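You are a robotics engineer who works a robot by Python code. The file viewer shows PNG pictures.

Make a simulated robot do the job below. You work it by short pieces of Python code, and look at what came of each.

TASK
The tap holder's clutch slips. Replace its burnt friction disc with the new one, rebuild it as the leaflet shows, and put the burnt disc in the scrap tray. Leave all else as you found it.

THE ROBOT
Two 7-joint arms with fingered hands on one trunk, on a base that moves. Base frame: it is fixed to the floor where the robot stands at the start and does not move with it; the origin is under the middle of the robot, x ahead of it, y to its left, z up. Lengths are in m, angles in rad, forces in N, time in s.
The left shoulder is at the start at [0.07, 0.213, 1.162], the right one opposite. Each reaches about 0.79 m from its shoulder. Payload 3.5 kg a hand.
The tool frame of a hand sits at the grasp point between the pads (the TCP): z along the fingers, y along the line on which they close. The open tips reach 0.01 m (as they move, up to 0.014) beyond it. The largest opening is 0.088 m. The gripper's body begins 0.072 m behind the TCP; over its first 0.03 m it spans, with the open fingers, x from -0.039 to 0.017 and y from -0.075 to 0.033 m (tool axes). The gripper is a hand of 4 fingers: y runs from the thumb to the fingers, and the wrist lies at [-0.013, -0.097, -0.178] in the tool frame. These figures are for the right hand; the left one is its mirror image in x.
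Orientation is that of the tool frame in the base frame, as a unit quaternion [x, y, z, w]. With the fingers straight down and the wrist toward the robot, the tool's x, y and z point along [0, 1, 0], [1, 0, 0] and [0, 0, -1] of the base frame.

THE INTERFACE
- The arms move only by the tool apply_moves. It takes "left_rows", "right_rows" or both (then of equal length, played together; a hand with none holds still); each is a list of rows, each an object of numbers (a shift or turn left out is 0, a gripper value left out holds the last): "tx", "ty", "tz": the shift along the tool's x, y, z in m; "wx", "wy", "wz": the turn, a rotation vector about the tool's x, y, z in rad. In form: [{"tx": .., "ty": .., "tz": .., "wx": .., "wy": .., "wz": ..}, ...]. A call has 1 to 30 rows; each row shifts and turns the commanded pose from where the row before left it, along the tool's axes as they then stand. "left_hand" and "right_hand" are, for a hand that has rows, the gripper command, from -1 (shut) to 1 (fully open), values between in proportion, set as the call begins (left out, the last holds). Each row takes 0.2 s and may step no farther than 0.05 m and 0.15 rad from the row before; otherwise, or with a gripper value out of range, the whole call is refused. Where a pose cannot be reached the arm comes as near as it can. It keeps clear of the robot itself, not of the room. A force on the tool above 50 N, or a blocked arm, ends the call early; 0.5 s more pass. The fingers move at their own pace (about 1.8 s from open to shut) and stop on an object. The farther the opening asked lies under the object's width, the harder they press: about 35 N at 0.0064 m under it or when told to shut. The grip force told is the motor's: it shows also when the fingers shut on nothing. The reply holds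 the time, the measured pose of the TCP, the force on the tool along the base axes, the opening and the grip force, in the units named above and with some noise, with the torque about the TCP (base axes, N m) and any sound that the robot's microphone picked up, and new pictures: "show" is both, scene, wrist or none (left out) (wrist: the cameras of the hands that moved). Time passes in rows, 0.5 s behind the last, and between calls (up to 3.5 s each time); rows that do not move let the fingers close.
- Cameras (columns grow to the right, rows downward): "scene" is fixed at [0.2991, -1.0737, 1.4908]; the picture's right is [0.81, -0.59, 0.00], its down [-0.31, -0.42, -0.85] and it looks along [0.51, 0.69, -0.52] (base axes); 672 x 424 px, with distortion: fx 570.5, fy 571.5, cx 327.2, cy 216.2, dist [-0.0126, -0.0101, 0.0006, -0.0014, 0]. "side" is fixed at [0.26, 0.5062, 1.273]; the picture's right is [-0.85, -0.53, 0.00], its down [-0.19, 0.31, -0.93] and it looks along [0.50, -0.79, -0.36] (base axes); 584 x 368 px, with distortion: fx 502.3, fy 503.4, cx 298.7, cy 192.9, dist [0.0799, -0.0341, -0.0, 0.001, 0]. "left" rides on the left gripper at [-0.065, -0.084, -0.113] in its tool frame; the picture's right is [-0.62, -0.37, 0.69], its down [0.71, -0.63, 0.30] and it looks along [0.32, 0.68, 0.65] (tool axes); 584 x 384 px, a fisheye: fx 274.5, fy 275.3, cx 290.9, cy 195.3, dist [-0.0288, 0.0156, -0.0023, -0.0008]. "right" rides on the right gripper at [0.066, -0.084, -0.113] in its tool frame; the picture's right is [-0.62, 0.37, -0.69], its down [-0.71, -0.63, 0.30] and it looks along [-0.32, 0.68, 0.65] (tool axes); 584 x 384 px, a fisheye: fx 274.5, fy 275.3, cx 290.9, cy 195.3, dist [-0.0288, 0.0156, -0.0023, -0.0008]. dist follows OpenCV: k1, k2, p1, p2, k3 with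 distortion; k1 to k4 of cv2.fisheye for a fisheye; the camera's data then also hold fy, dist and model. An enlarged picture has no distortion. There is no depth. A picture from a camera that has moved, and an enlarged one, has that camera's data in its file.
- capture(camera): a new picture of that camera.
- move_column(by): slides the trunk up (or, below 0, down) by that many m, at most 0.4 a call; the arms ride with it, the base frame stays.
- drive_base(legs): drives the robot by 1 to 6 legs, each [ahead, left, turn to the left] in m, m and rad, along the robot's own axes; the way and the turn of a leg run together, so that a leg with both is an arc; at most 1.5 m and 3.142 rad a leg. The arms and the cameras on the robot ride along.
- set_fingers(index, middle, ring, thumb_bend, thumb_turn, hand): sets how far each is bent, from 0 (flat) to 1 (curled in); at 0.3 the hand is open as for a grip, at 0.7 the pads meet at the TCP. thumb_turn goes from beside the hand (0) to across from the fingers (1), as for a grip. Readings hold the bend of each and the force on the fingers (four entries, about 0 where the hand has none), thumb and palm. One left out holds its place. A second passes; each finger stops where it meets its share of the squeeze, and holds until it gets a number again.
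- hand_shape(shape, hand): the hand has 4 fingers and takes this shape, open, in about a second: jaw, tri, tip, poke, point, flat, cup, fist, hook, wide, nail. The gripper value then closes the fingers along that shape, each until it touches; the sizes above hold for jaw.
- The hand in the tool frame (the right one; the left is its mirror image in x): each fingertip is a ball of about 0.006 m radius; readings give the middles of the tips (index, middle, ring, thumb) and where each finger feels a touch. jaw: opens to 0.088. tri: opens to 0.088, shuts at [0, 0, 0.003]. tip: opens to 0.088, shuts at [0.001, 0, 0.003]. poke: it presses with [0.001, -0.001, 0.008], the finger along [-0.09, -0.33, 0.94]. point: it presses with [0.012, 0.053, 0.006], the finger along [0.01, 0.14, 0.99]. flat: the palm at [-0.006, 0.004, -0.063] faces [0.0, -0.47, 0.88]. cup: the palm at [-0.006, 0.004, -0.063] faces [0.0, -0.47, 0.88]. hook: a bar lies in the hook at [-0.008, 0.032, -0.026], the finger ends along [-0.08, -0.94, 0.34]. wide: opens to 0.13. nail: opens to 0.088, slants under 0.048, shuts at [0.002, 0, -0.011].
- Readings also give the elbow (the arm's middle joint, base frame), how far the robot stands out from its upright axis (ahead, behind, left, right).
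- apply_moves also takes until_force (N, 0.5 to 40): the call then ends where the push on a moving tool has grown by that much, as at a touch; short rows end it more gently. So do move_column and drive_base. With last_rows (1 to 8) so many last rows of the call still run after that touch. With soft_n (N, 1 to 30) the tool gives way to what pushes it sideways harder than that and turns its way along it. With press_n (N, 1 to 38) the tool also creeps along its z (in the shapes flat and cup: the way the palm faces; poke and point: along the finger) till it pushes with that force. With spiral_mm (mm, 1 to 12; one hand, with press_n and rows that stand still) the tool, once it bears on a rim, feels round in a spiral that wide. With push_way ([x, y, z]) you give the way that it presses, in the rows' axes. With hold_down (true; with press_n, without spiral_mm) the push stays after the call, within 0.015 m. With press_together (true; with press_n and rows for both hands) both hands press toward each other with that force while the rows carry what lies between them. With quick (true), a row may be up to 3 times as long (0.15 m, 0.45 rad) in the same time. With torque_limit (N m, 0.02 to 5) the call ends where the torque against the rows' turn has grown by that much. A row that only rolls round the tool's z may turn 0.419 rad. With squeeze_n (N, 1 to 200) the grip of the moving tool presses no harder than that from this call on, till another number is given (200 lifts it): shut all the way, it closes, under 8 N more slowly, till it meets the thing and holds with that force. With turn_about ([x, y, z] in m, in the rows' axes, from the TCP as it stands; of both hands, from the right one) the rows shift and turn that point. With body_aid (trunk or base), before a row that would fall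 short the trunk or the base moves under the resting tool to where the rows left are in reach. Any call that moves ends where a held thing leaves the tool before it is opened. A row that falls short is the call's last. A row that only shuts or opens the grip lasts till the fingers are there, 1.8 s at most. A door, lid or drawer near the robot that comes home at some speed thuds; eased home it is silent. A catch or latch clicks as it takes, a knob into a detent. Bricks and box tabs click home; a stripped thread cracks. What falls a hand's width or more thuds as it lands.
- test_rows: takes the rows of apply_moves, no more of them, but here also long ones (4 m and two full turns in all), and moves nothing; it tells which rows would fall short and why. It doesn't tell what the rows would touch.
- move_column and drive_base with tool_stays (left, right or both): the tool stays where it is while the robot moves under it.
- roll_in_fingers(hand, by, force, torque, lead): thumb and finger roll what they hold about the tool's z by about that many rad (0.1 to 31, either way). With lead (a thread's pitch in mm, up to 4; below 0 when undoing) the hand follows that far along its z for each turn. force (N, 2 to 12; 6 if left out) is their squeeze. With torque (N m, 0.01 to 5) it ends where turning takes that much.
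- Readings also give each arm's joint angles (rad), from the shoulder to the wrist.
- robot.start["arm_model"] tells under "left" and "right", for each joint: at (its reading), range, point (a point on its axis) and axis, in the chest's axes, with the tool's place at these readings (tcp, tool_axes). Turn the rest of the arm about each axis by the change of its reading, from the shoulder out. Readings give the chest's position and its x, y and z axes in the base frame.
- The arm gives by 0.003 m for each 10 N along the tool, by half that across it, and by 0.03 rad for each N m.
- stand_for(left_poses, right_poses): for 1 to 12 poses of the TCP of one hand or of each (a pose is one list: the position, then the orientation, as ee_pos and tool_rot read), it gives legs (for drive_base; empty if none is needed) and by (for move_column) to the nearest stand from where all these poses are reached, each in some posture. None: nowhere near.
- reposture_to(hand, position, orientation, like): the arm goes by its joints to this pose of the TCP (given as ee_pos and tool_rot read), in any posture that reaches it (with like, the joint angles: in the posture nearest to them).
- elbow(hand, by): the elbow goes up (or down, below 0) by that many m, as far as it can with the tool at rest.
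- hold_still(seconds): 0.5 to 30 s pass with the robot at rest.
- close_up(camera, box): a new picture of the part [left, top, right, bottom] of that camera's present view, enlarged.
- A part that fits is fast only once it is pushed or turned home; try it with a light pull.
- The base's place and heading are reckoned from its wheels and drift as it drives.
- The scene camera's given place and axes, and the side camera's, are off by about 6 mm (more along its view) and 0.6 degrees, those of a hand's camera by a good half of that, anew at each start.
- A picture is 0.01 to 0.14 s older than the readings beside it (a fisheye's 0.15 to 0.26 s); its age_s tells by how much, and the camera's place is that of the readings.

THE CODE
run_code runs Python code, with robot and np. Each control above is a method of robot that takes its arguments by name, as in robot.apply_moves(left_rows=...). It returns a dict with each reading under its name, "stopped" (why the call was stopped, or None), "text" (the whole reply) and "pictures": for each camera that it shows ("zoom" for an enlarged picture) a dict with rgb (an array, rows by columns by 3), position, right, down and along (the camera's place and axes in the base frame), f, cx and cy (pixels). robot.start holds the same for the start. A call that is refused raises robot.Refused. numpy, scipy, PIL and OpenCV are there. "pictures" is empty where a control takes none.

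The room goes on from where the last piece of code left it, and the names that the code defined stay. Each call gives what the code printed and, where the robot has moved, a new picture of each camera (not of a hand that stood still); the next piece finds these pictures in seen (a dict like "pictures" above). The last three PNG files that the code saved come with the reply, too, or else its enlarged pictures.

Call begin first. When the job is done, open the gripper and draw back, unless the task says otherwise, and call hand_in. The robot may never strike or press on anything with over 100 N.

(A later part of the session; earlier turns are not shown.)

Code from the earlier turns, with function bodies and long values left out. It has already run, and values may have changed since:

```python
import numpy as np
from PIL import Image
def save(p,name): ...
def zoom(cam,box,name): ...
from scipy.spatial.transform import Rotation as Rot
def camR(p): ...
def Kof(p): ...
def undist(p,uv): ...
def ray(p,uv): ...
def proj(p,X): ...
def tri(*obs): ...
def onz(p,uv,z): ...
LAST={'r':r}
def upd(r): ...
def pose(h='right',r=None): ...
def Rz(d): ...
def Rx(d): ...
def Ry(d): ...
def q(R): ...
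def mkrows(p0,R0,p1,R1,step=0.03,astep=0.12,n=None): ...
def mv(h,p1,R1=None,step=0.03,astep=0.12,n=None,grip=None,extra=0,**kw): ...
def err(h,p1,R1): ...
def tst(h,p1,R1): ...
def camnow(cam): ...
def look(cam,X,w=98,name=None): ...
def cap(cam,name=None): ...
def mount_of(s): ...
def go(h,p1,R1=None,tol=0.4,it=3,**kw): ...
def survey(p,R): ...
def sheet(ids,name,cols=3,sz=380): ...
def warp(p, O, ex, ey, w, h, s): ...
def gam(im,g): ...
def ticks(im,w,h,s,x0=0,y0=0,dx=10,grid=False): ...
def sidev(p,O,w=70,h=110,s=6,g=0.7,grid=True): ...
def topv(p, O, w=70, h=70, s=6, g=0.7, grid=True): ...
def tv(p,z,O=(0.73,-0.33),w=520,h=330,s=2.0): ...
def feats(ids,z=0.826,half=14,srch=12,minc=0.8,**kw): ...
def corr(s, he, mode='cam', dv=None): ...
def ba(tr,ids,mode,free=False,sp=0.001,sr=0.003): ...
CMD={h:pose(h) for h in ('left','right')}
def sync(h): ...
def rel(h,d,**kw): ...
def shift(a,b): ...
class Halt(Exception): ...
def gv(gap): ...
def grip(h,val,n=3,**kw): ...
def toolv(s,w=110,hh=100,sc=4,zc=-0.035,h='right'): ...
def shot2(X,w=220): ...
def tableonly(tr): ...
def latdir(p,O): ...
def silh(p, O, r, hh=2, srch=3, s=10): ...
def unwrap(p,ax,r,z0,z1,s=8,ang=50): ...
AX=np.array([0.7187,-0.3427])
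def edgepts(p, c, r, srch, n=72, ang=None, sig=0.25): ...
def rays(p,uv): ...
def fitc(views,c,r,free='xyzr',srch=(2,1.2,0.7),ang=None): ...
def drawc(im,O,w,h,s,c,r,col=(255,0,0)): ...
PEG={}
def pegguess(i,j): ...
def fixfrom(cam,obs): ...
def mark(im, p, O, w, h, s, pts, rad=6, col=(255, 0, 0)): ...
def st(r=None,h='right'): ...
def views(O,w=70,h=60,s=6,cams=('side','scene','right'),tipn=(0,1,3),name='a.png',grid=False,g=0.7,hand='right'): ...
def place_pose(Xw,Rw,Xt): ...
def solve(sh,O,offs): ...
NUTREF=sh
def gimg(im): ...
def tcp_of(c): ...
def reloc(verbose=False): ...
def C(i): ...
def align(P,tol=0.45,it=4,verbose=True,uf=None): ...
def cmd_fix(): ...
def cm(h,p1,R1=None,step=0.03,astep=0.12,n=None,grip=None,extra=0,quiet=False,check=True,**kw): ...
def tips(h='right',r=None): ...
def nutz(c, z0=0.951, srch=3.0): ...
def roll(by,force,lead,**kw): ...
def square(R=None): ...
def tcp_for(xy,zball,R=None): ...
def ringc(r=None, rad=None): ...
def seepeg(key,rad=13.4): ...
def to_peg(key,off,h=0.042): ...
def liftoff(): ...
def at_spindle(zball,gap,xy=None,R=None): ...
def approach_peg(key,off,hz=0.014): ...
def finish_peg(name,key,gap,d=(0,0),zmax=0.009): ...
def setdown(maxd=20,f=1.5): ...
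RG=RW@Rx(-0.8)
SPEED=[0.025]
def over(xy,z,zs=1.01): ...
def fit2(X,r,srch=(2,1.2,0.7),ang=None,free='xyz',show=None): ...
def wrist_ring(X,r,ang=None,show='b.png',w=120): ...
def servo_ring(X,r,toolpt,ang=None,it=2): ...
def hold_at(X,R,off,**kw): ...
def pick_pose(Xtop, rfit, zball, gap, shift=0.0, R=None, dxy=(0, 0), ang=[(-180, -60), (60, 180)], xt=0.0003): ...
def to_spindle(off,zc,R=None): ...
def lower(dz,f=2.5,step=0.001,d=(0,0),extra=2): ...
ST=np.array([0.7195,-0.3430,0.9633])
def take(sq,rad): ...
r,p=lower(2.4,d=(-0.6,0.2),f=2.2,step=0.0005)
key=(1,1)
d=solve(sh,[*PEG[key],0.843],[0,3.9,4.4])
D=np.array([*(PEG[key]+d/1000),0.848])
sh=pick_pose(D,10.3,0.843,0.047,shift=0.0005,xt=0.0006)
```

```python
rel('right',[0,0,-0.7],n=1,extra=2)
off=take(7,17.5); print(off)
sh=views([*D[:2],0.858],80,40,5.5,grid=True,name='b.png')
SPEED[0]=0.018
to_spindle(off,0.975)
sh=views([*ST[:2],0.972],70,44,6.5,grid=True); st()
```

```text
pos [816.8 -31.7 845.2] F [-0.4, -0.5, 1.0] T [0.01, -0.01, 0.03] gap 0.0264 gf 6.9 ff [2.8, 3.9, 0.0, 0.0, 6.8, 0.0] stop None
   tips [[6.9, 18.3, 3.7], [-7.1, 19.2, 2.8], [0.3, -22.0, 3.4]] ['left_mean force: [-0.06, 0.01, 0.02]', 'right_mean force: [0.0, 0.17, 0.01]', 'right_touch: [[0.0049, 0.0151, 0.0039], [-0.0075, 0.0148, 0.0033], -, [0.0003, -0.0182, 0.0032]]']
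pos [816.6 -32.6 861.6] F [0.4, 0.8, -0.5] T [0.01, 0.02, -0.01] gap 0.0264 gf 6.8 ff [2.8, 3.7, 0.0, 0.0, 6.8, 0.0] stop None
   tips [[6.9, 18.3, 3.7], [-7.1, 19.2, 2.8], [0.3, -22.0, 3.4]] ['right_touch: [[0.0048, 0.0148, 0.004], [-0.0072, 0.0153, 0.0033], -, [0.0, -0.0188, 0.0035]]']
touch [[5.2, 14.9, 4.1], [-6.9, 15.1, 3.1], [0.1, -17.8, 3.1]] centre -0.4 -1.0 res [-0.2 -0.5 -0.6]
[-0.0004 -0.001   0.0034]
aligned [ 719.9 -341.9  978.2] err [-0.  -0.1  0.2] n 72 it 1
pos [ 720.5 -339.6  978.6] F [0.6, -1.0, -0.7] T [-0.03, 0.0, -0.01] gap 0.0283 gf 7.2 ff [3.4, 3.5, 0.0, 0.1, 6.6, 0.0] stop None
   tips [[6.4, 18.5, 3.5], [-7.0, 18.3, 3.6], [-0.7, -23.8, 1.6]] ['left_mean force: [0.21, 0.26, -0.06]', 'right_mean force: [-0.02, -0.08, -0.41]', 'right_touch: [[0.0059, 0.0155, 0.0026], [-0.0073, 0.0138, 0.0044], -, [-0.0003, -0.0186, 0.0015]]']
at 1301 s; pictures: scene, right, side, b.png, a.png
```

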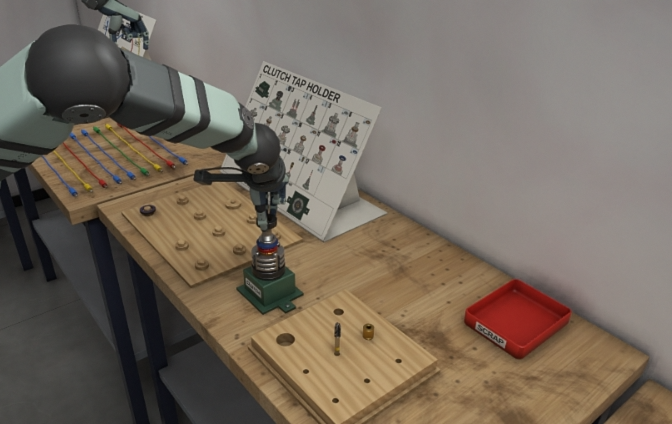

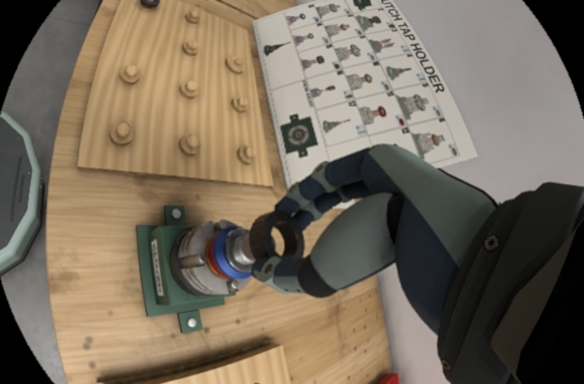

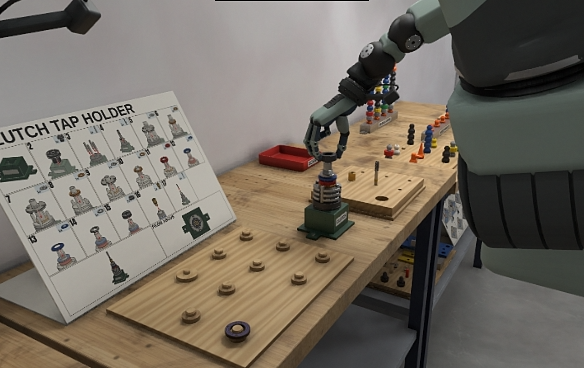

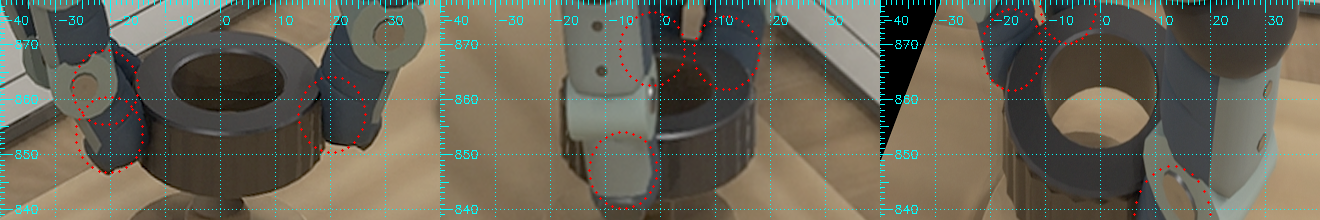

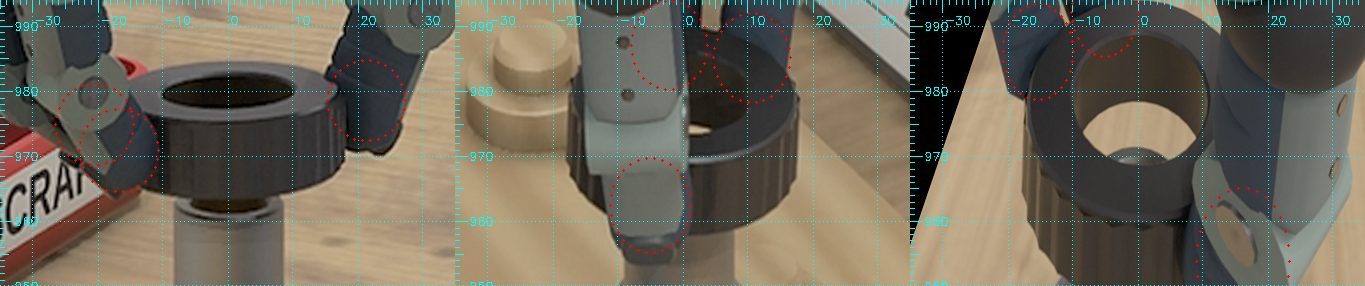

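```python
r,p=lower(14,f=2.2,d=(-0.2,0.0))
if not r['stopped']:
    r,p=lower(10,d=(-0.3,0.0),f=2.2,step=0.0006)
sh=views([*AX,p[2]-0.006],70,44,6.5,grid=True)
for sgn in(1,-1):
    t=robot.test_rows(right_rows=[{'wz':sgn*0.15}]*22)['text']; print(sgn,t[:700])
print(LAST['r']['right_joint angles'])
```

```text
lower 14 -> [ 720.7 -342.1  964.8] F [0.22, -0.17, -0.89] stop None touch [[0.0047, 0.0138, 0.003], [-0.0063, 0.0149, 0.0046], None, [-0.001, -0.018, 0.002]]
lower 10 -> [ 719.9 -341.8  955.4] F [0.0, 1.4, 0.95] stop None touch [[0.005, 0.0143, 0.0026], [-0.0061, 0.0135, 0.0033], None, [-0.0003, -0.0181, 0.0016]]
1 every row is in reach
right fingertips at the last pose, as now bent (base frame): [[0.71, -0.357, 0.951], [0.702, -0.346, 0.951], [0.709, -0.323, 1.01], [0.738, -0.327, 0.953]]
-1 right hand would fall short: row 22 (row 22: the arm would meet the robot's body; short by 0.0 m and 0.157 rad; another posture of the arm reaches the last pose; with body_aid the robot looks for a place from which the rows are in reach)
right fingertips at the last pose, as now bent (base frame): [[0.716, -0.36, 0.951], [0.704, -0.352, 0.951], [0.704, -0.327, 1.01], [0.733, -0.322, 0.953]]
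[2.503, 0.819, 0.194, 1.883, 0.138, -0.316, -1.347]
at 1308 s; pictures: scene, right, side, a.png
```

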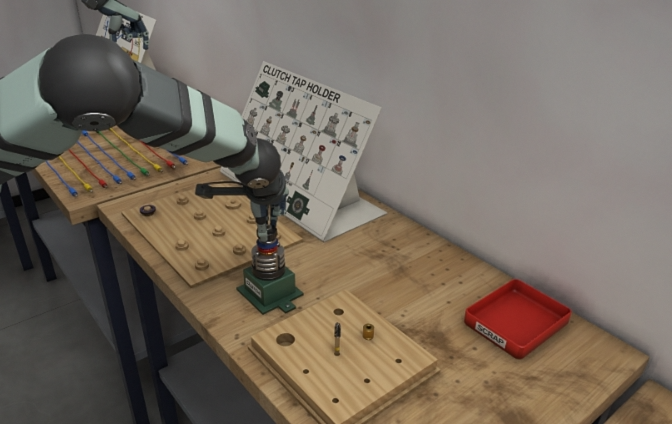

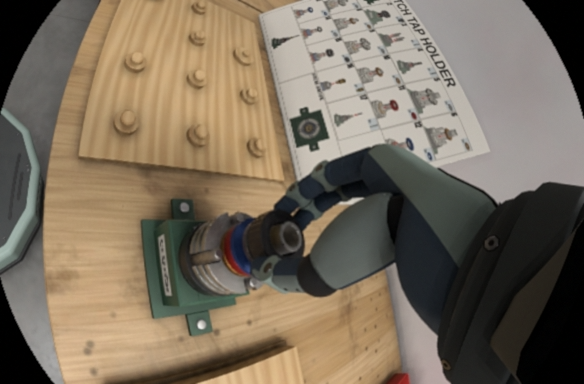

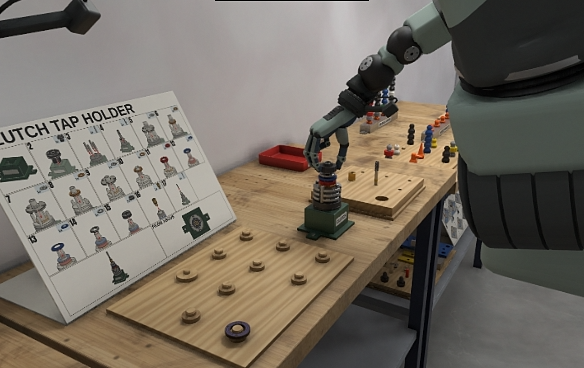

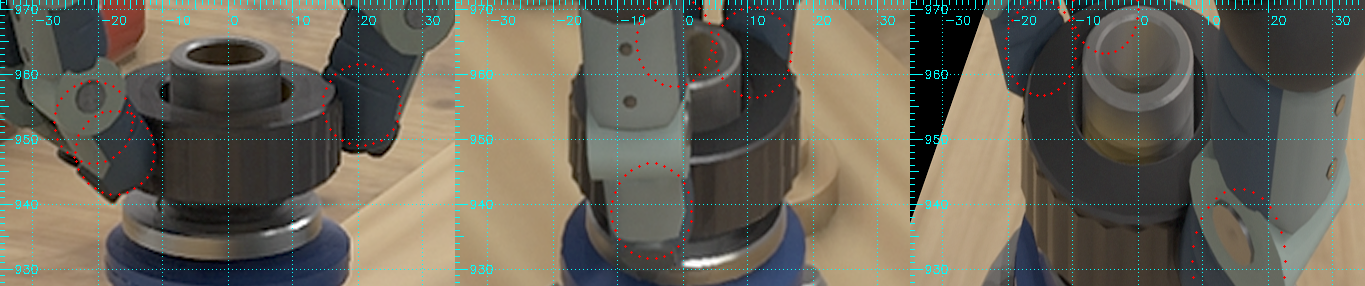

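```python
def Rzd(a): return Rot.from_euler('z',a,degrees=True).as_matrix()
def yaw_of(R):
    y=R[:,1]; return np.degrees(np.arctan2(y[1],y[0]))
def arc(cxy,ddeg,dz,astep=0.14,extra=0,**kw):
    # turn the commanded pose about the vertical through cxy by ddeg (base, ccw +), sinking dz mm
    p0,R0=CMD['right']; n=int(np.ceil(abs(np.radians(ddeg))/astep)); c=np.array([cxy[0],cxy[1],0]); rows=[]; pp,Rp=p0,R0
    for k in range(1,n+1):
        Q=Rzd(ddeg*k/n); p=c+Q@(p0-c)+[0,0,-dz/1000*k/n]; R=Q@R0
        t=Rp.T@(p-pp); w=Rot.from_matrix(Rp.T@R).as_rotvec()
        rows.append(dict(zip(('tx','ty','tz','wx','wy','wz'),map(float,[*t,*w])))); pp,Rp=p,R
    t=robot.test_rows(right_rows=rows)['text']
    if 'every row is in reach' not in t: raise Halt(t)
    r=upd(robot.apply_moves(right_rows=rows+[{'tx':0.0}]*extra,**kw))
    for l in r['text'].split('\n'):
        if 'heard' in l: print(l)
    if 'short' in r['text']: sync('right'); raise Halt(r['text'][:400])
    if r['stopped']:
        ya=yaw_of(pose()[1])-yaw_of(R0); ya=(ya+180)%360-180; Q=Rzd(ya)
        CMD['right']=(c+Q@(p0-c)+[0,0,-dz/1000*ya/ddeg],Q@R0)
    else: CMD['right']=(pp,Rp)
    return r
print([k for k in LAST['r'].keys() if k.startswith('right')])
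print(CMD['right'][0],yaw_of(CMD['right'][1]))
NC=(CMD['right'][0]+CMD['right'][1]@np.array([-0.0003,-0.001,0.0034]))[:2]; print(NC)
for k in range(3):
    r=arc(NC,-30,0.25,extra=3,torque_limit=0.2); st(); print(round(yaw_of(pose()[1]),1))
    if r['stopped']: break
sh=views([*AX,0.950],70,44,6.5,grid=True,cams=('side','scene'))
```

```text
['right_ee_pos', 'right_tool_rot', 'right_ft_force', 'right_mean force', 'right_ft_torque', 'right_finger_gap', 'right_gripper_force', 'right_shape', 'right_bend', 'right_finger forces', 'right_fingertips', 'right_touch', 'right_joint angles', 'right_elbow', "right joints allow a turn about the tool's z of"]
[ 0.7195 -0.3424  0.9531] 47.0
[ 0.719  -0.3433]
pos [ 720.8 -340.7  955.1] F [0.8, 0.3, 1.6] T [0.02, -0.01, 0.02] gap 0.0281 gf 7.1 ff [3.2, 4.8, 0.0, 0.0, 6.5, 0.0] stop None
   tips [[6.4, 18.5, 3.5], [-7.0, 19.3, 3.0], [-1.2, -22.0, 2.7]] ['left_mean force: [0.03, 0.24, 0.03]', 'right_mean force: [0.87, 0.55, 1.48]', 'right_touch: [[0.0053, 0.0141, 0.0027], [-0.0058, 0.0156, 0.003], -, [-0.0012, -0.0181, 0.0017]]']
17.0
pos [ 720.4 -341.8  955.2] F [1.4, -0.8, 3.2] T [0.0, -0.01, 0.06] gap 0.0281 gf 7.3 ff [3.6, 4.7, 0.0, 0.1, 6.7, 0.0] stop None
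   tips [[6.4, 18.5, 3.5], [-6.6, 17.7, 2.9], [-0.1, -21.3, 1.9]] ['left_mean force: [-0.02, -0.31, 0.47]', 'right_mean force: [0.18, -1.31, 2.04]', 'right_touch: [[0.0047, 0.0141, 0.0029], [-0.0059, 0.0152, 0.0031], -, [0.0004, -0.0185, 0.0019]]']
-12.8
pos [ 720.3 -342.1  955. ] F [-0.3, -1.9, 3.4] T [0.0, 0.03, 0.02] gap 0.0281 gf 6.9 ff [3.2, 5.1, 0.0, 0.1, 6.7, 0.0] stop None
   tips [[6.4, 18.5, 3.5], [-7.8, 19.6, 3.7], [-0.1, -21.3, 1.9]] ['left_mean force: [-0.37, 0.27, 0.04]', 'right_mean force: [-0.1, -2.68, 2.44]', 'right_touch: [[0.0043, 0.014, 0.0041], [-0.006, 0.0152, 0.0029], -, [-0.0007, -0.018, 0.0017]]']
-43.3
at 1313 s; pictures: scene, right, side, a.png
```

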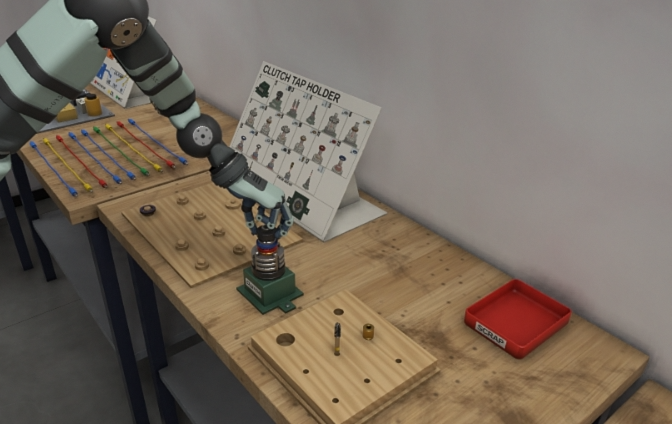

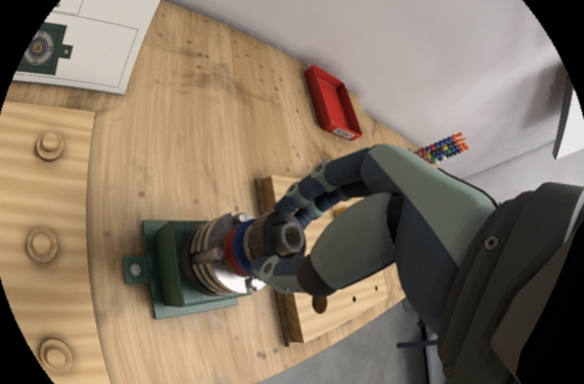

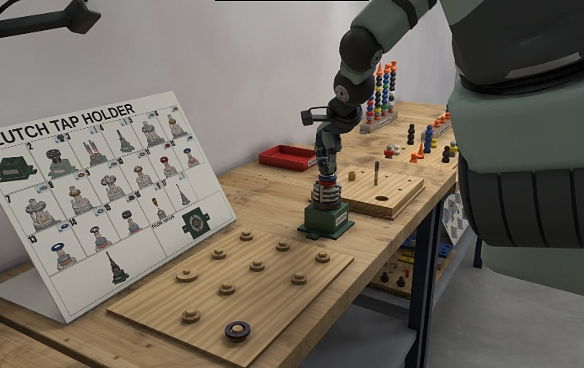

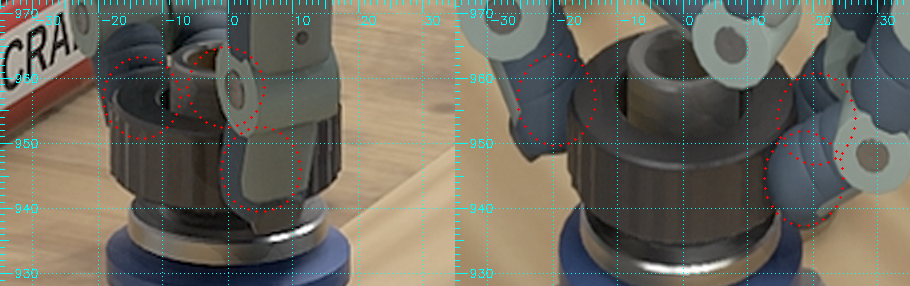

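```python
grip('right',gv(0.044),n=3); st()
r=arc(NC,90,0,extra=3); st()
p,R,n=reloc(True); print(CMD['right'][0])
sh=views([*AX,0.950],70,44,6.5,grid=True)
def nutref():
    ims=[]
    for cam in('side','scene'):
        c=C(look(cam,[*AX,0.945],98 if cam=='side' else 112)); ims.append(sidev(c,[*AX,0.945],50,50,8,g=0.6,grid=True))
    return ims
print(type(NUTREF), len(NUTREF), type(NUTREF[0]) if isinstance(NUTREF,(list,tuple)) else NUTREF.keys())
```

```text
pos [ 719.9 -341.4  952.4] F [0.4, 0.0, -0.3] T [-0.02, -0.01, 0.0] gap 0.0438 gf 0.1 ff [0.1, 0.1, 0.0, 0.0, 0.1, 0.1] stop None
   tips [[6.4, 27.3, 2.4], [-8.3, 28.1, 3.1], [-0.2, -28.4, 2.2]] ['left_mean force: [-0.1, -0.03, -0.03]', 'right_mean force: [0.0, -0.48, 0.57]']
pos [ 720.2 -340.8  953.1] F [0.5, -0.4, 0.2] T [0.02, -0.01, 0.02] gap 0.0438 gf 0.2 ff [0.1, 0.1, 0.0, 0.1, 0.0, 0.0] stop None
   tips [[6.4, 27.3, 2.4], [-8.3, 28.1, 3.1], [-0.2, -28.4, 2.2]] ['left_mean force: [-0.12, -0.03, -0.01]', 'right_mean force: [-0.07, 0.17, 0.19]']
reloc n 79 inl 65 p [ 721.  -343.1  953. ] reading [ 720.2 -340.8  953.1] rot vs cmd [-0.23  0.12 -0.07]
[ 0.7195 -0.3424  0.9524]
<class 'list'> 3 <class 'dict'>
at 1319 s; pictures: scene, right, side, a.png
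```

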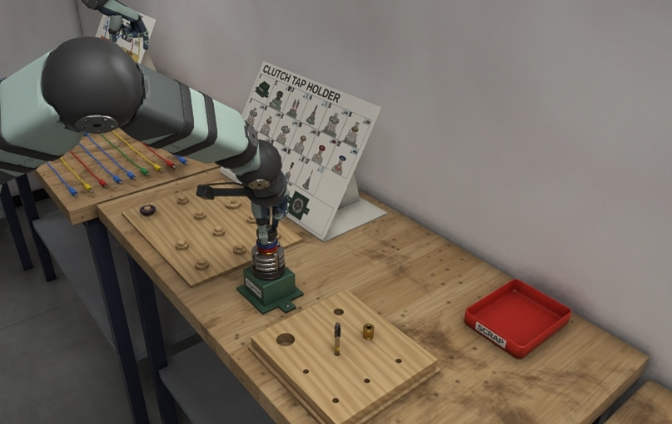

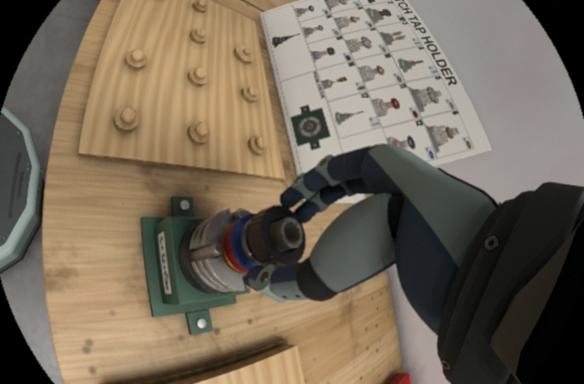

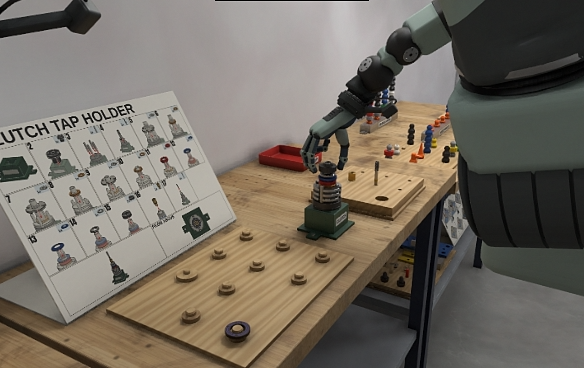

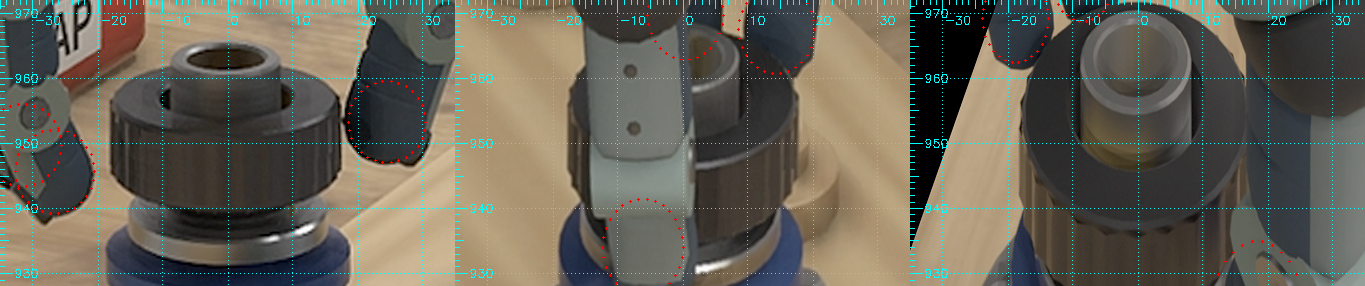

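```python
NC=np.array([0.7191,-0.3429])
Pn=np.array([*(NC+RG[:2,1]*0.0007),0.9543])
align(Pn,tol=0.4); cmd_fix(); print(CMD['right'][0])
def brief(tag):
    r=LAST['r']; print(tag,'yaw',round(yaw_of(pose()[1])),'p',(pose()[0]*1000).round(1),'F',r.get('right_mean force',r['right_ft_force']),'T',r['right_ft_torque'],'ff',np.round(r['right_finger forces'],1).tolist(),'gap',r['right_finger_gap'],'elb',r['right_elbow'],r['stopped'])
def stroke(y0=97,y1=-23,sq=7,tl=0.2,opn=0.044,dzk=1.0):
    arc(NC,y0-yaw_of(CMD['right'][1]),0,astep=0.145,extra=1)
    grip('right',-1,n=5,squeeze_n=sq); brief(' shut')
    r=arc(NC,y1-y0,1.5*(y0-y1)/360*dzk,torque_limit=tl,extra=2); brief(' end ')
    s=r['stopped']
    if not s: grip('right',gv(opn),n=3)
    return s
for k in range(3):
    s=stroke()
    if s: break
if not s:
    arc(NC,47-yaw_of(CMD['right'][1]),0,extra=3); reloc(True); print(CMD['right'][0])
sh=views([*AX,0.950],70,44,6.5,grid=True)
```

```text
aligned [ 719.3 -342.4  954. ] err [0.3 0.  0.3] n 67 it 3
[ 0.7193 -0.3425  0.954 ]
 shut yaw 97 p [ 718.6 -341.1  955.7] F [-0.01, -0.03, -0.04] T [0.0, -0.01, 0.0] ff [3.1, 3.4, 0.0, 0.0, 6.4, 0.0] gap 0.0291 elb [0.4931, -0.4562, 1.298] None
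 end  yaw -23 p [ 720.2 -343.1  954.6] F [-0.51, -1.45, 0.09] T [-0.02, 0.01, 0.03] ff [3.4, 3.1, 0.0, 0.1, 6.4, 0.0] gap 0.0289 elb [0.478, -0.4145, 1.3525] None
 shut yaw 97 p [ 718.2 -340.6  955.1] F [-0.42, 0.42, -0.13] T [0.0, 0.02, 0.03] ff [3.5, 4.1, 0.1, 0.1, 7.2, 0.1] gap 0.0264 elb [0.4937, -0.457, 1.2937] None
 end  yaw -23 p [ 719.4 -340.3  955.3] F [0.44, -0.71, -0.2] T [0.02, 0.02, 0.06] ff [3.5, 4.4, 0.0, 0.1, 7.2, 0.1] gap 0.0249 elb [0.4812, -0.4148, 1.353] None
 shut yaw 97 p [ 719.4 -342.   955.5] F [0.0, 0.06, 0.09] T [-0.01, 0.02, 0.01] ff [2.2, 2.6, 0.0, 0.1, 5.0, 0.0] gap 0.0286 elb [0.4907, -0.4575, 1.2968] None
 end  yaw -23 p [ 719.9 -341.9  955.3] F [-1.8, -1.22, -0.29] T [-0.02, 0.04, 0.03] ff [1.4, 2.3, 0.0, 0.1, 5.0, 0.0] gap 0.0293 elb [0.4818, -0.4157, 1.3532] None
reloc n 80 inl 66 p [ 719.8 -342.7  954.8] reading [ 719.4 -341.1  955. ] rot vs cmd [-0.22 -0.04  0.04]
[ 0.7193 -0.3425  0.9525]
at 1356 s; pictures: scene, side, a.png
```

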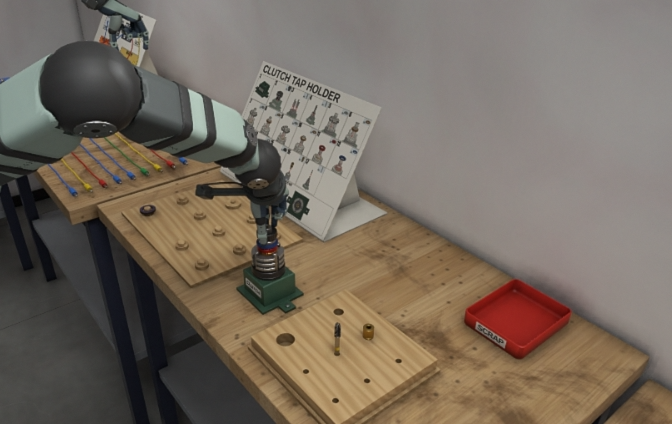

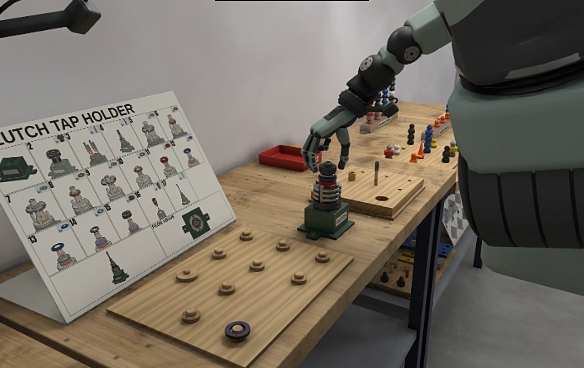

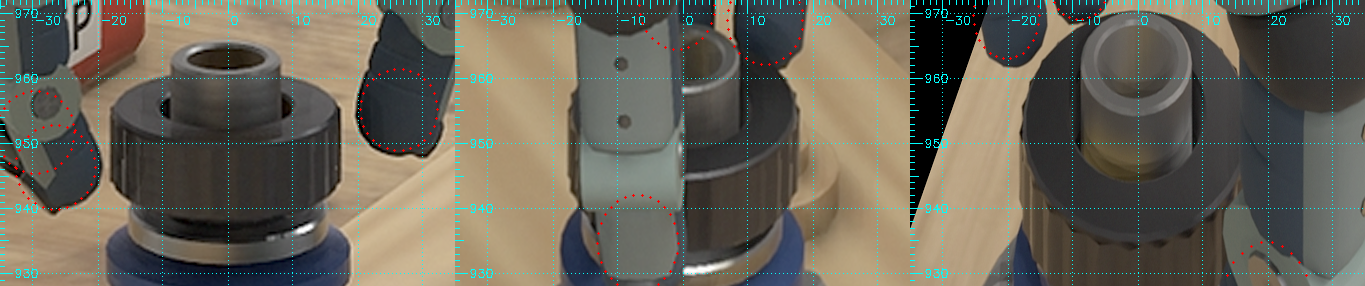

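```python
Pn[2]=0.9525; align(Pn,tol=0.5); cmd_fix()
for k in range(5):
    s=stroke(tl=0.15)
    if s: break
if not s:
    arc(NC,47-yaw_of(CMD['right'][1]),0,extra=3); reloc(True); print(CMD['right'][0])
sh=views([*AX,0.950],70,44,6.5,grid=True)
```

```text
aligned [ 719.2 -342.6  952.7] err [ 0.4  0.2 -0.2] n 63 it 2
 shut yaw 97 p [ 717.  -340.1  951.8] F [0.04, 0.19, 0.27] T [0.0, 0.01, 0.02] ff [4.3, 2.7, 0.1, 0.0, 6.8, 0.0] gap 0.0262 elb [0.4953, -0.4601, 1.2937] None
 end  yaw -23 p [ 719.3 -341.2  952.7] F [-0.88, -1.28, 0.05] T [-0.03, 0.01, 0.03] ff [4.5, 2.2, 0.1, 0.0, 7.9, 0.0] gap 0.0259 elb [0.4824, -0.4194, 1.3449] None
 shut yaw 97 p [ 719.  -341.9  953.6] F [-0.1, 0.67, -0.09] T [0.0, 0.0, 0.01] ff [4.4, 3.7, 0.1, 0.0, 6.7, 0.0] gap 0.0262 elb [0.491, -0.4598, 1.2914] None
 end  yaw -23 p [ 720.  -341.7  952.7] F [0.18, -0.24, 0.17] T [-0.03, 0.03, 0.04] ff [4.2, 2.8, 0.1, 0.1, 4.9, 0.0] gap 0.0277 elb [0.4782, -0.4211, 1.3466] None
 shut yaw 97 p [ 717.9 -340.7  953.8] F [-0.21, 0.05, 0.09] T [0.0, 0.01, 0.0] ff [2.5, 2.3, 0.0, 0.0, 4.6, 0.0] gap 0.0289 elb [0.4939, -0.4616, 1.2941] None
 end  yaw -23 p [ 719.6 -342.7  953.7] F [-0.32, -0.81, 0.51] T [0.03, 0.01, 0.04] ff [2.2, 2.7, 0.0, 0.0, 4.7, 0.1] gap 0.0268 elb [0.4807, -0.4241, 1.3441] None
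 shut yaw 97 p [ 719.8 -340.5  953.6] F [0.21, 0.09, 0.2] T [0.05, 0.04, 0.05] ff [4.3, 3.1, 0.1, 0.0, 7.1, 0.0] gap 0.0265 elb [0.4933, -0.4596, 1.2944] None
 end  yaw -23 p [ 720.  -342.3  953.1] F [-1.08, -2.09, 0.55] T [-0.02, 0.01, 0.04] ff [4.1, 2.7, 0.0, 0.0, 7.6, 0.0] gap 0.0264 elb [0.4796, -0.4263, 1.3445] None
 shut yaw 97 p [ 719.2 -340.2  953. ] F [0.13, 0.92, 0.12] T [0.02, -0.01, -0.06] ff [5.6, 2.4, 0.1, 0.0, 6.7, 0.0] gap 0.0252 elb [0.4913, -0.4597, 1.291] None
 end  yaw -23 p [ 719.8 -342.1  952.1] F [-0.4, -1.92, 0.2] T [-0.02, 0.02, 0.06] ff [5.1, 2.5, 0.0, 0.1, 7.5, 0.0] gap 0.0247 elb [0.481, -0.425, 1.3439] None
reloc n 80 inl 65 p [ 719.9 -342.2  952.4] reading [ 719.3 -341.8  952.6] rot vs cmd [-0.26 -0.08 -0.07]
[ 0.7193 -0.3425  0.9502]
at 1414 s; pictures: scene, side, a.png
```

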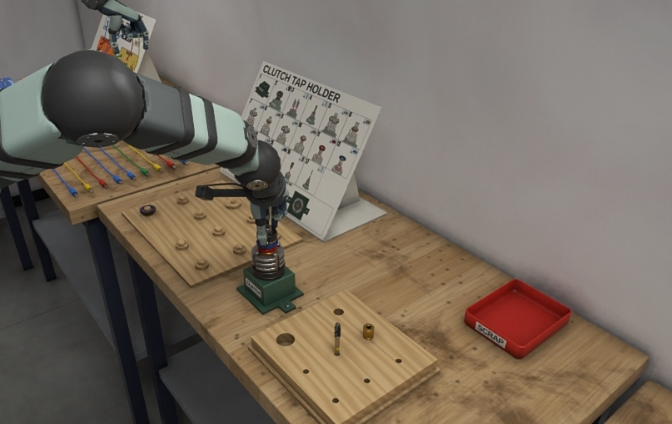

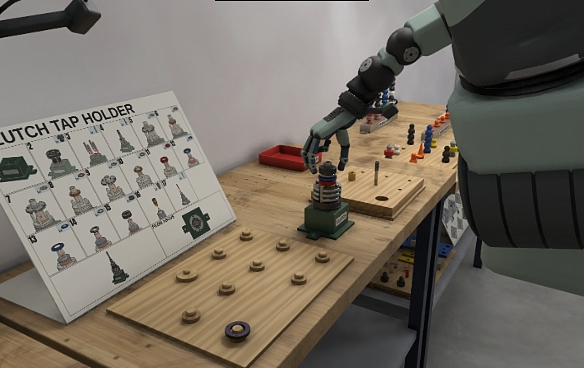

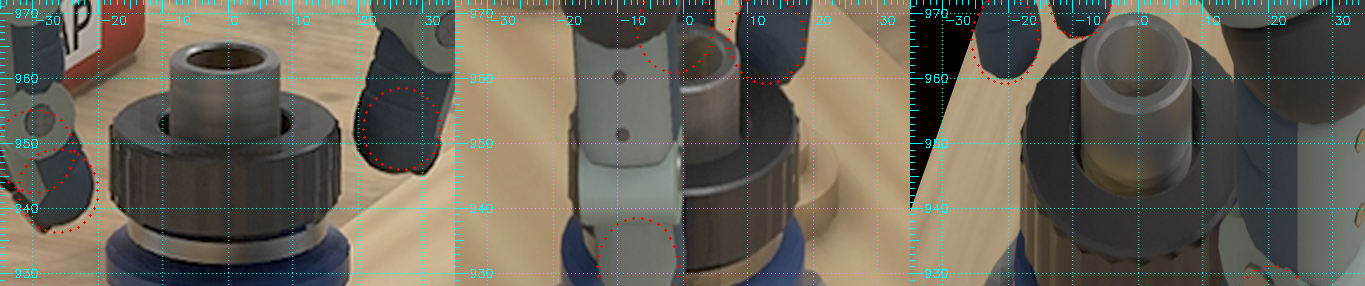

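```python
def cmpnut(name='a.png'):
    O=[*AX,0.945]; ims=[]
    for i,cam in enumerate(('side','scene')):
        ref=NUTREF[i]
        try: cr=C(ref)
        except Exception as e: cr=ref
        ims.append(sidev(cr,O,48,46,7,g=0.6,grid=True))
        c=C(look(cam,O,98 if cam=='side' else 112)); ims.append(sidev(c,O,48,46,7,g=0.6,grid=True))
    sheet(ims,name,sz=None,cols=4)
print([list(x.keys()) for x in NUTREF][0])
Pn[2]=0.9497; align(Pn,tol=0.5); cmd_fix()
for k in range(2):
    s=stroke(tl=0.12)
    if s: break
if not s:
    arc(NC,47-yaw_of(CMD['right'][1]),0,extra=3); reloc(True); print(CMD['right'][0])
cmpnut()
```

```text
['position', 'right', 'down', 'along', 'f', 'cx', 'cy', 'age_s', 'rgb', 'cam', 'id']
aligned [ 719.6 -342.4  949.8] err [-0.  -0.  -0.1] n 66 it 1
 shut yaw 97 p [ 719.3 -340.5  949.9] F [0.01, 0.24, 0.07] T [-0.03, 0.03, 0.04] ff [4.0, 3.2, 0.0, 0.0, 6.5, 0.0] gap 0.0267 elb [0.4932, -0.4609, 1.2905] None
 end  yaw -23 p [ 719.3 -342.5  950.7] F [-0.48, -2.05, -0.08] T [0.03, -0.01, 0.03] ff [4.1, 3.9, 0.0, 0.0, 6.4, 0.1] gap 0.027 elb [0.4813, -0.4288, 1.3386] None
 shut yaw 97 p [ 719.2 -342.1  951.3] F [-0.58, -0.59, 0.11] T [-0.01, 0.02, 0.02] ff [3.1, 2.7, 0.1, 0.0, 6.4, 0.0] gap 0.0276 elb [0.493, -0.4612, 1.2884] None
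 end  yaw -23 p [ 719.7 -342.1  950.2] F [-0.82, -1.27, 0.05] T [0.0, -0.02, 0.03] ff [3.2, 3.4, 0.0, 0.0, 6.1, 0.0] gap 0.0278 elb [0.4799, -0.4267, 1.3392] None
reloc n 76 inl 61 p [ 720.2 -342.2  949.9] reading [ 719.6 -341.7  950.6] rot vs cmd [0.01 0.02 0.05]
[ 0.7196 -0.3424  0.9488]
at 1437 s; pictures: scene, side, a.png
```

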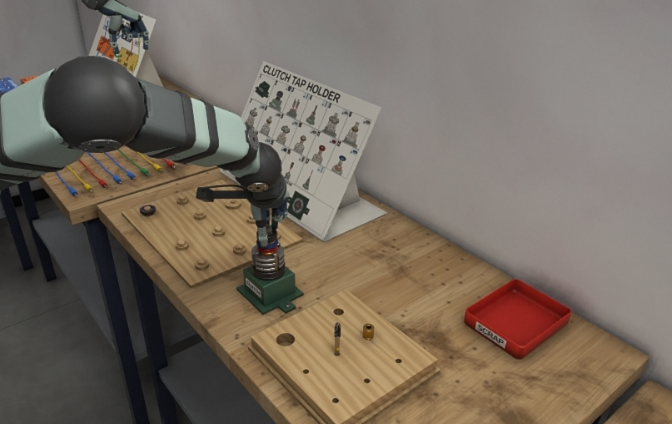

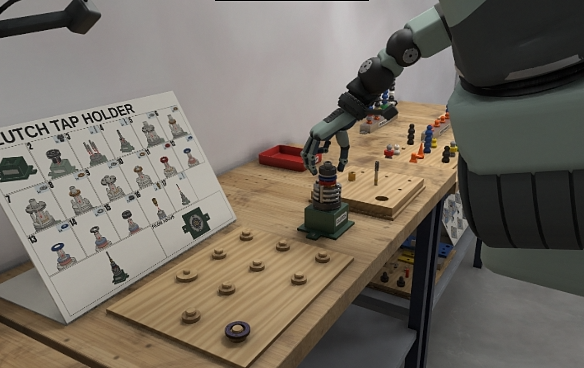

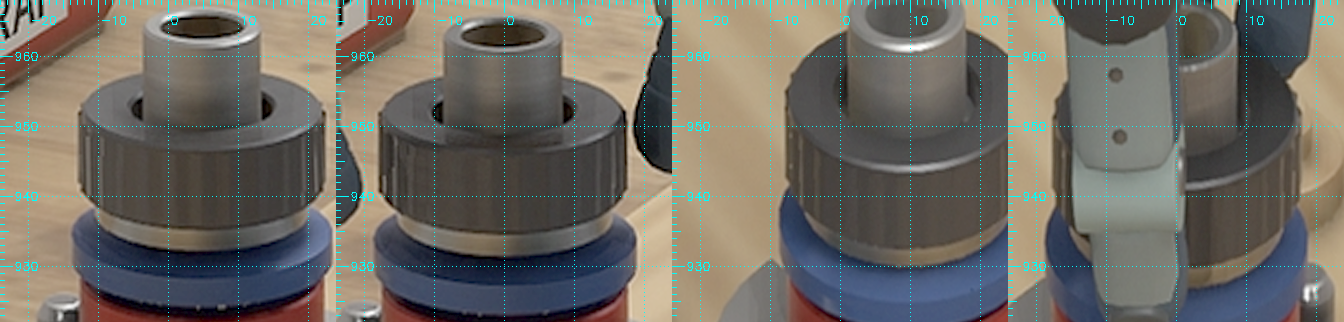

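```python
def cmpnut(name='a.png',cams=('side',),s=14):
    O=[*AX,0.945]; ims=[]
    for i,cam in enumerate(('side','scene')):
        if cam not in cams: continue
        ims.append(sidev(NUTREF[i],O,44,46,s,g=0.55,grid=True))
        c=C(look(cam,O,98 if cam=='side' else 112)); ims.append(sidev(c,O,44,46,s,g=0.55,grid=True))
    sheet(ims,name,sz=None,cols=2)
cmpnut()
```

```text
at 1437 s; pictures: a.png
```

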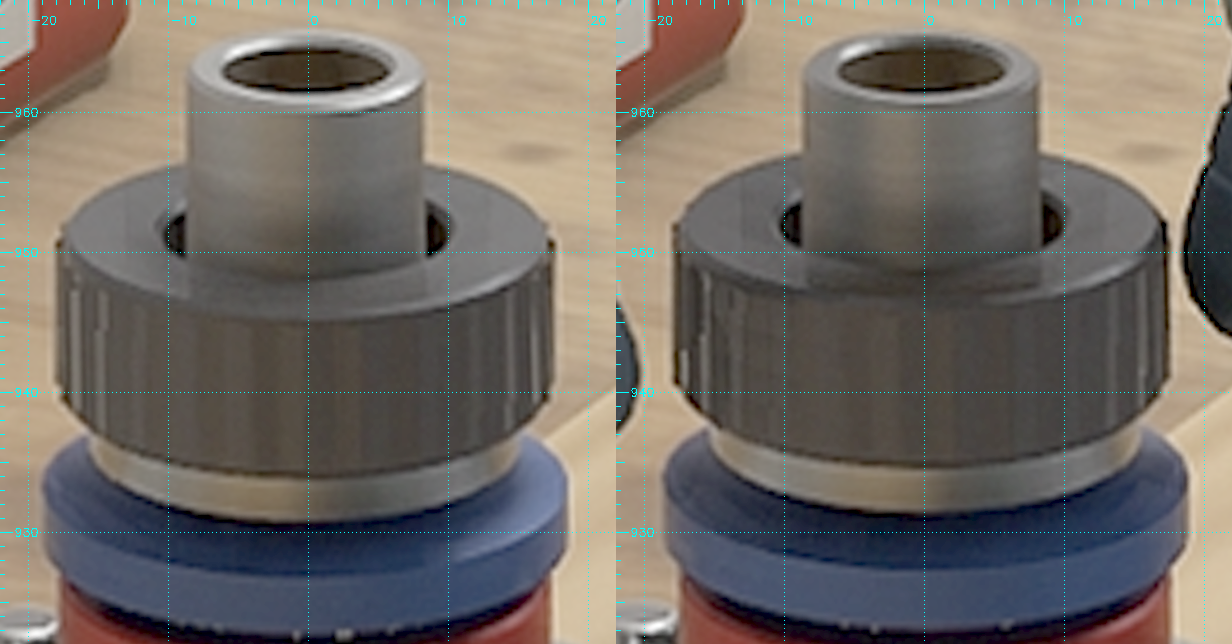

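```python
def steps(y0=97,n=4,da=30,sq=10,tl=0.3,tmax=0.25,opn=0.044):
    arc(NC,y0-yaw_of(CMD['right'][1]),0,astep=0.145,extra=1)
    grip('right',-1,n=6,squeeze_n=sq); brief(' shut')
    for k in range(n):
        r=arc(NC,-da,1.5*da/360,astep=0.07,torque_limit=tl,extra=3); brief(' step')
        if r['stopped'] or abs(r['right_ft_torque'][2])>tmax: return True
    grip('right',gv(opn),n=3); return False
s=steps()
if not s: s=steps()
if not s:
    arc(NC,47-yaw_of(CMD['right'][1]),0,extra=3); reloc(True); print(CMD['right'][0])
cmpnut()
```

```text
shut yaw 97 p [ 719.4 -338.8  949.8] F [0.25, 0.64, 0.18] T [0.06, -0.01, -0.03] ff [4.3, 3.7, 0.0, 0.0, 6.5, 0.0] gap 0.0268 elb [0.4921, -0.4656, 1.2884] None
 step yaw 67 p [ 719.1 -340.8  950.5] F [1.41, 0.97, 0.0] T [0.03, -0.02, 0.04] ff [5.4, 4.0, 0.1, 0.0, 8.3, 0.0] gap 0.0251 elb [0.45, -0.5005, 1.2946] None
 step yaw 37 p [ 719.  -341.   950.5] F [1.89, -1.57, -0.38] T [0.03, -0.02, 0.07] ff [5.7, 4.7, 0.0, 0.0, 10.2, 0.0] gap 0.0251 elb [0.424, -0.5181, 1.2918] None
 step yaw 7 p [ 718.7 -340.6  950.9] F [1.88, -2.64, -0.17] T [-0.01, -0.05, 0.12] ff [6.2, 5.1, 0.0, 0.1, 10.3, 0.1] gap 0.0253 elb [0.4399, -0.4979, 1.3139] None
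 step yaw -23 p [ 721.6 -339.8  950.3] F [1.29, 0.23, -0.14] T [0.03, -0.06, 0.11] ff [6.4, 5.7, 0.0, 0.0, 8.7, 0.0] gap 0.0251 elb [0.4829, -0.4296, 1.3362] None
 shut yaw 97 p [ 718.  -339.2  950. ] F [-0.35, 0.45, 0.18] T [0.05, -0.02, 0.02] ff [4.2, 3.7, 0.1, 0.0, 7.1, 0.0] gap 0.027 elb [0.4938, -0.4649, 1.2859] None
 step yaw 67 p [ 717.3 -338.7  949.8] F [0.27, 1.81, 0.15] T [-0.03, -0.01, 0.17] ff [5.9, 6.1, 0.0, 0.0, 8.8, 0.1] gap 0.0241 elb [0.4511, -0.5023, 1.2898] None
 step yaw 37 p [ 720.1 -339.2  950.1] F [0.85, 2.55, 0.08] T [0.01, -0.02, 0.15] ff [6.5, 6.7, 0.0, 0.1, 8.4, 0.1] gap 0.0241 elb [0.4268, -0.5179, 1.292] None
 step yaw 7 p [ 719.8 -337.7  950.5] F [2.53, 2.65, 0.2] T [0.0, -0.05, 0.23] ff [6.3, 7.6, 0.0, 0.0, 9.1, 0.0] gap 0.0241 elb [0.44, -0.4981, 1.3094] None
 step yaw -23 p [ 721.9 -337.   951.1] F [6.66, 6.64, -0.06] T [-0.01, 0.0, 0.06] ff [5.2, 8.1, 0.0, 0.0, 5.7, 0.1] gap 0.0221 elb [0.4842, -0.4301, 1.3387] None
reloc n 75 inl 62 p [ 719.2 -339.9  950.1] reading [ 718.9 -338.9  949.8] rot vs cmd [-0.06  0.29 -0.01]
[ 0.7196 -0.3424  0.9478]
at 1475 s; pictures: scene, side, a.png
```

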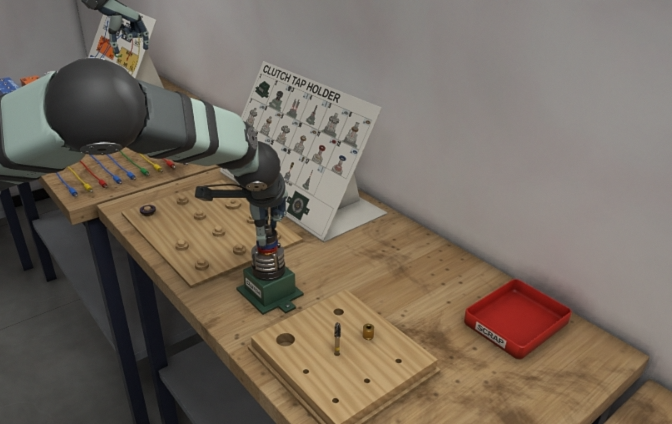

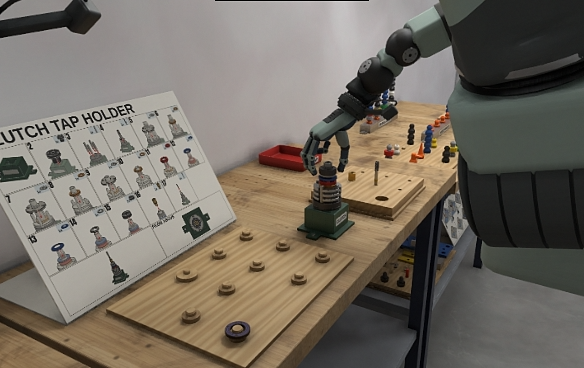

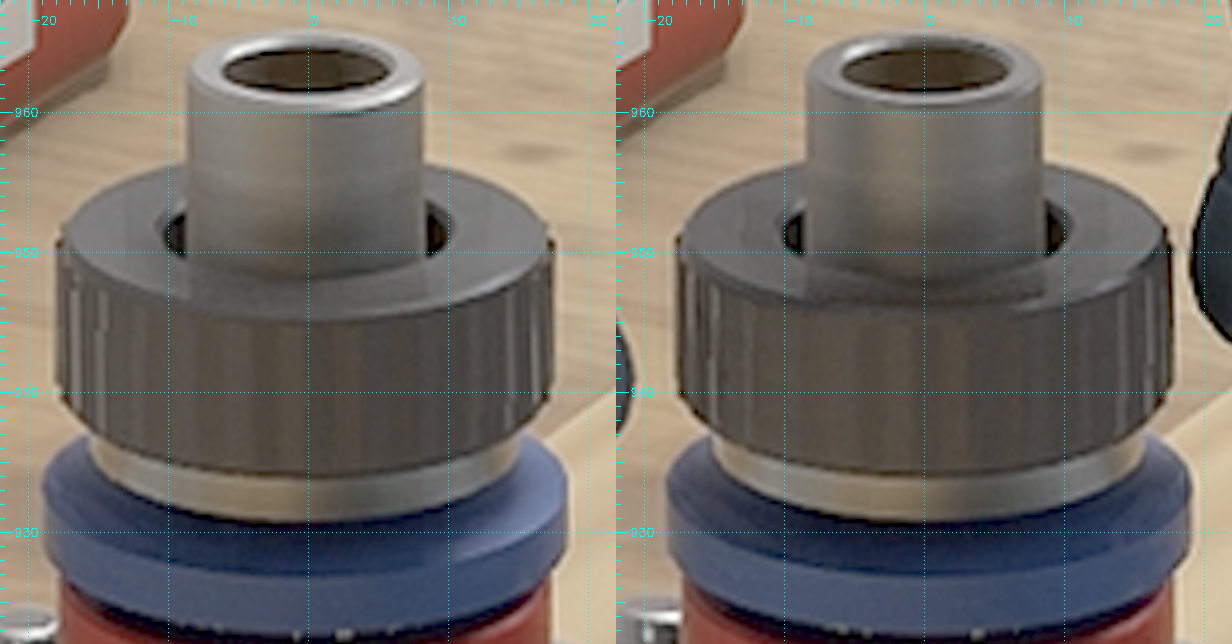

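```python
z=robot.close_up(camera='side',box=[0,170,240,330])['pictures']['zoom']['rgb']; Image.fromarray(z).save('a.png')
z=robot.close_up(camera='right',box=[250,0,500,190])['pictures']['zoom']['rgb']; Image.fromarray(z).save('b.png')
```

```text
at 1475 s; pictures: a.png, b.png
```

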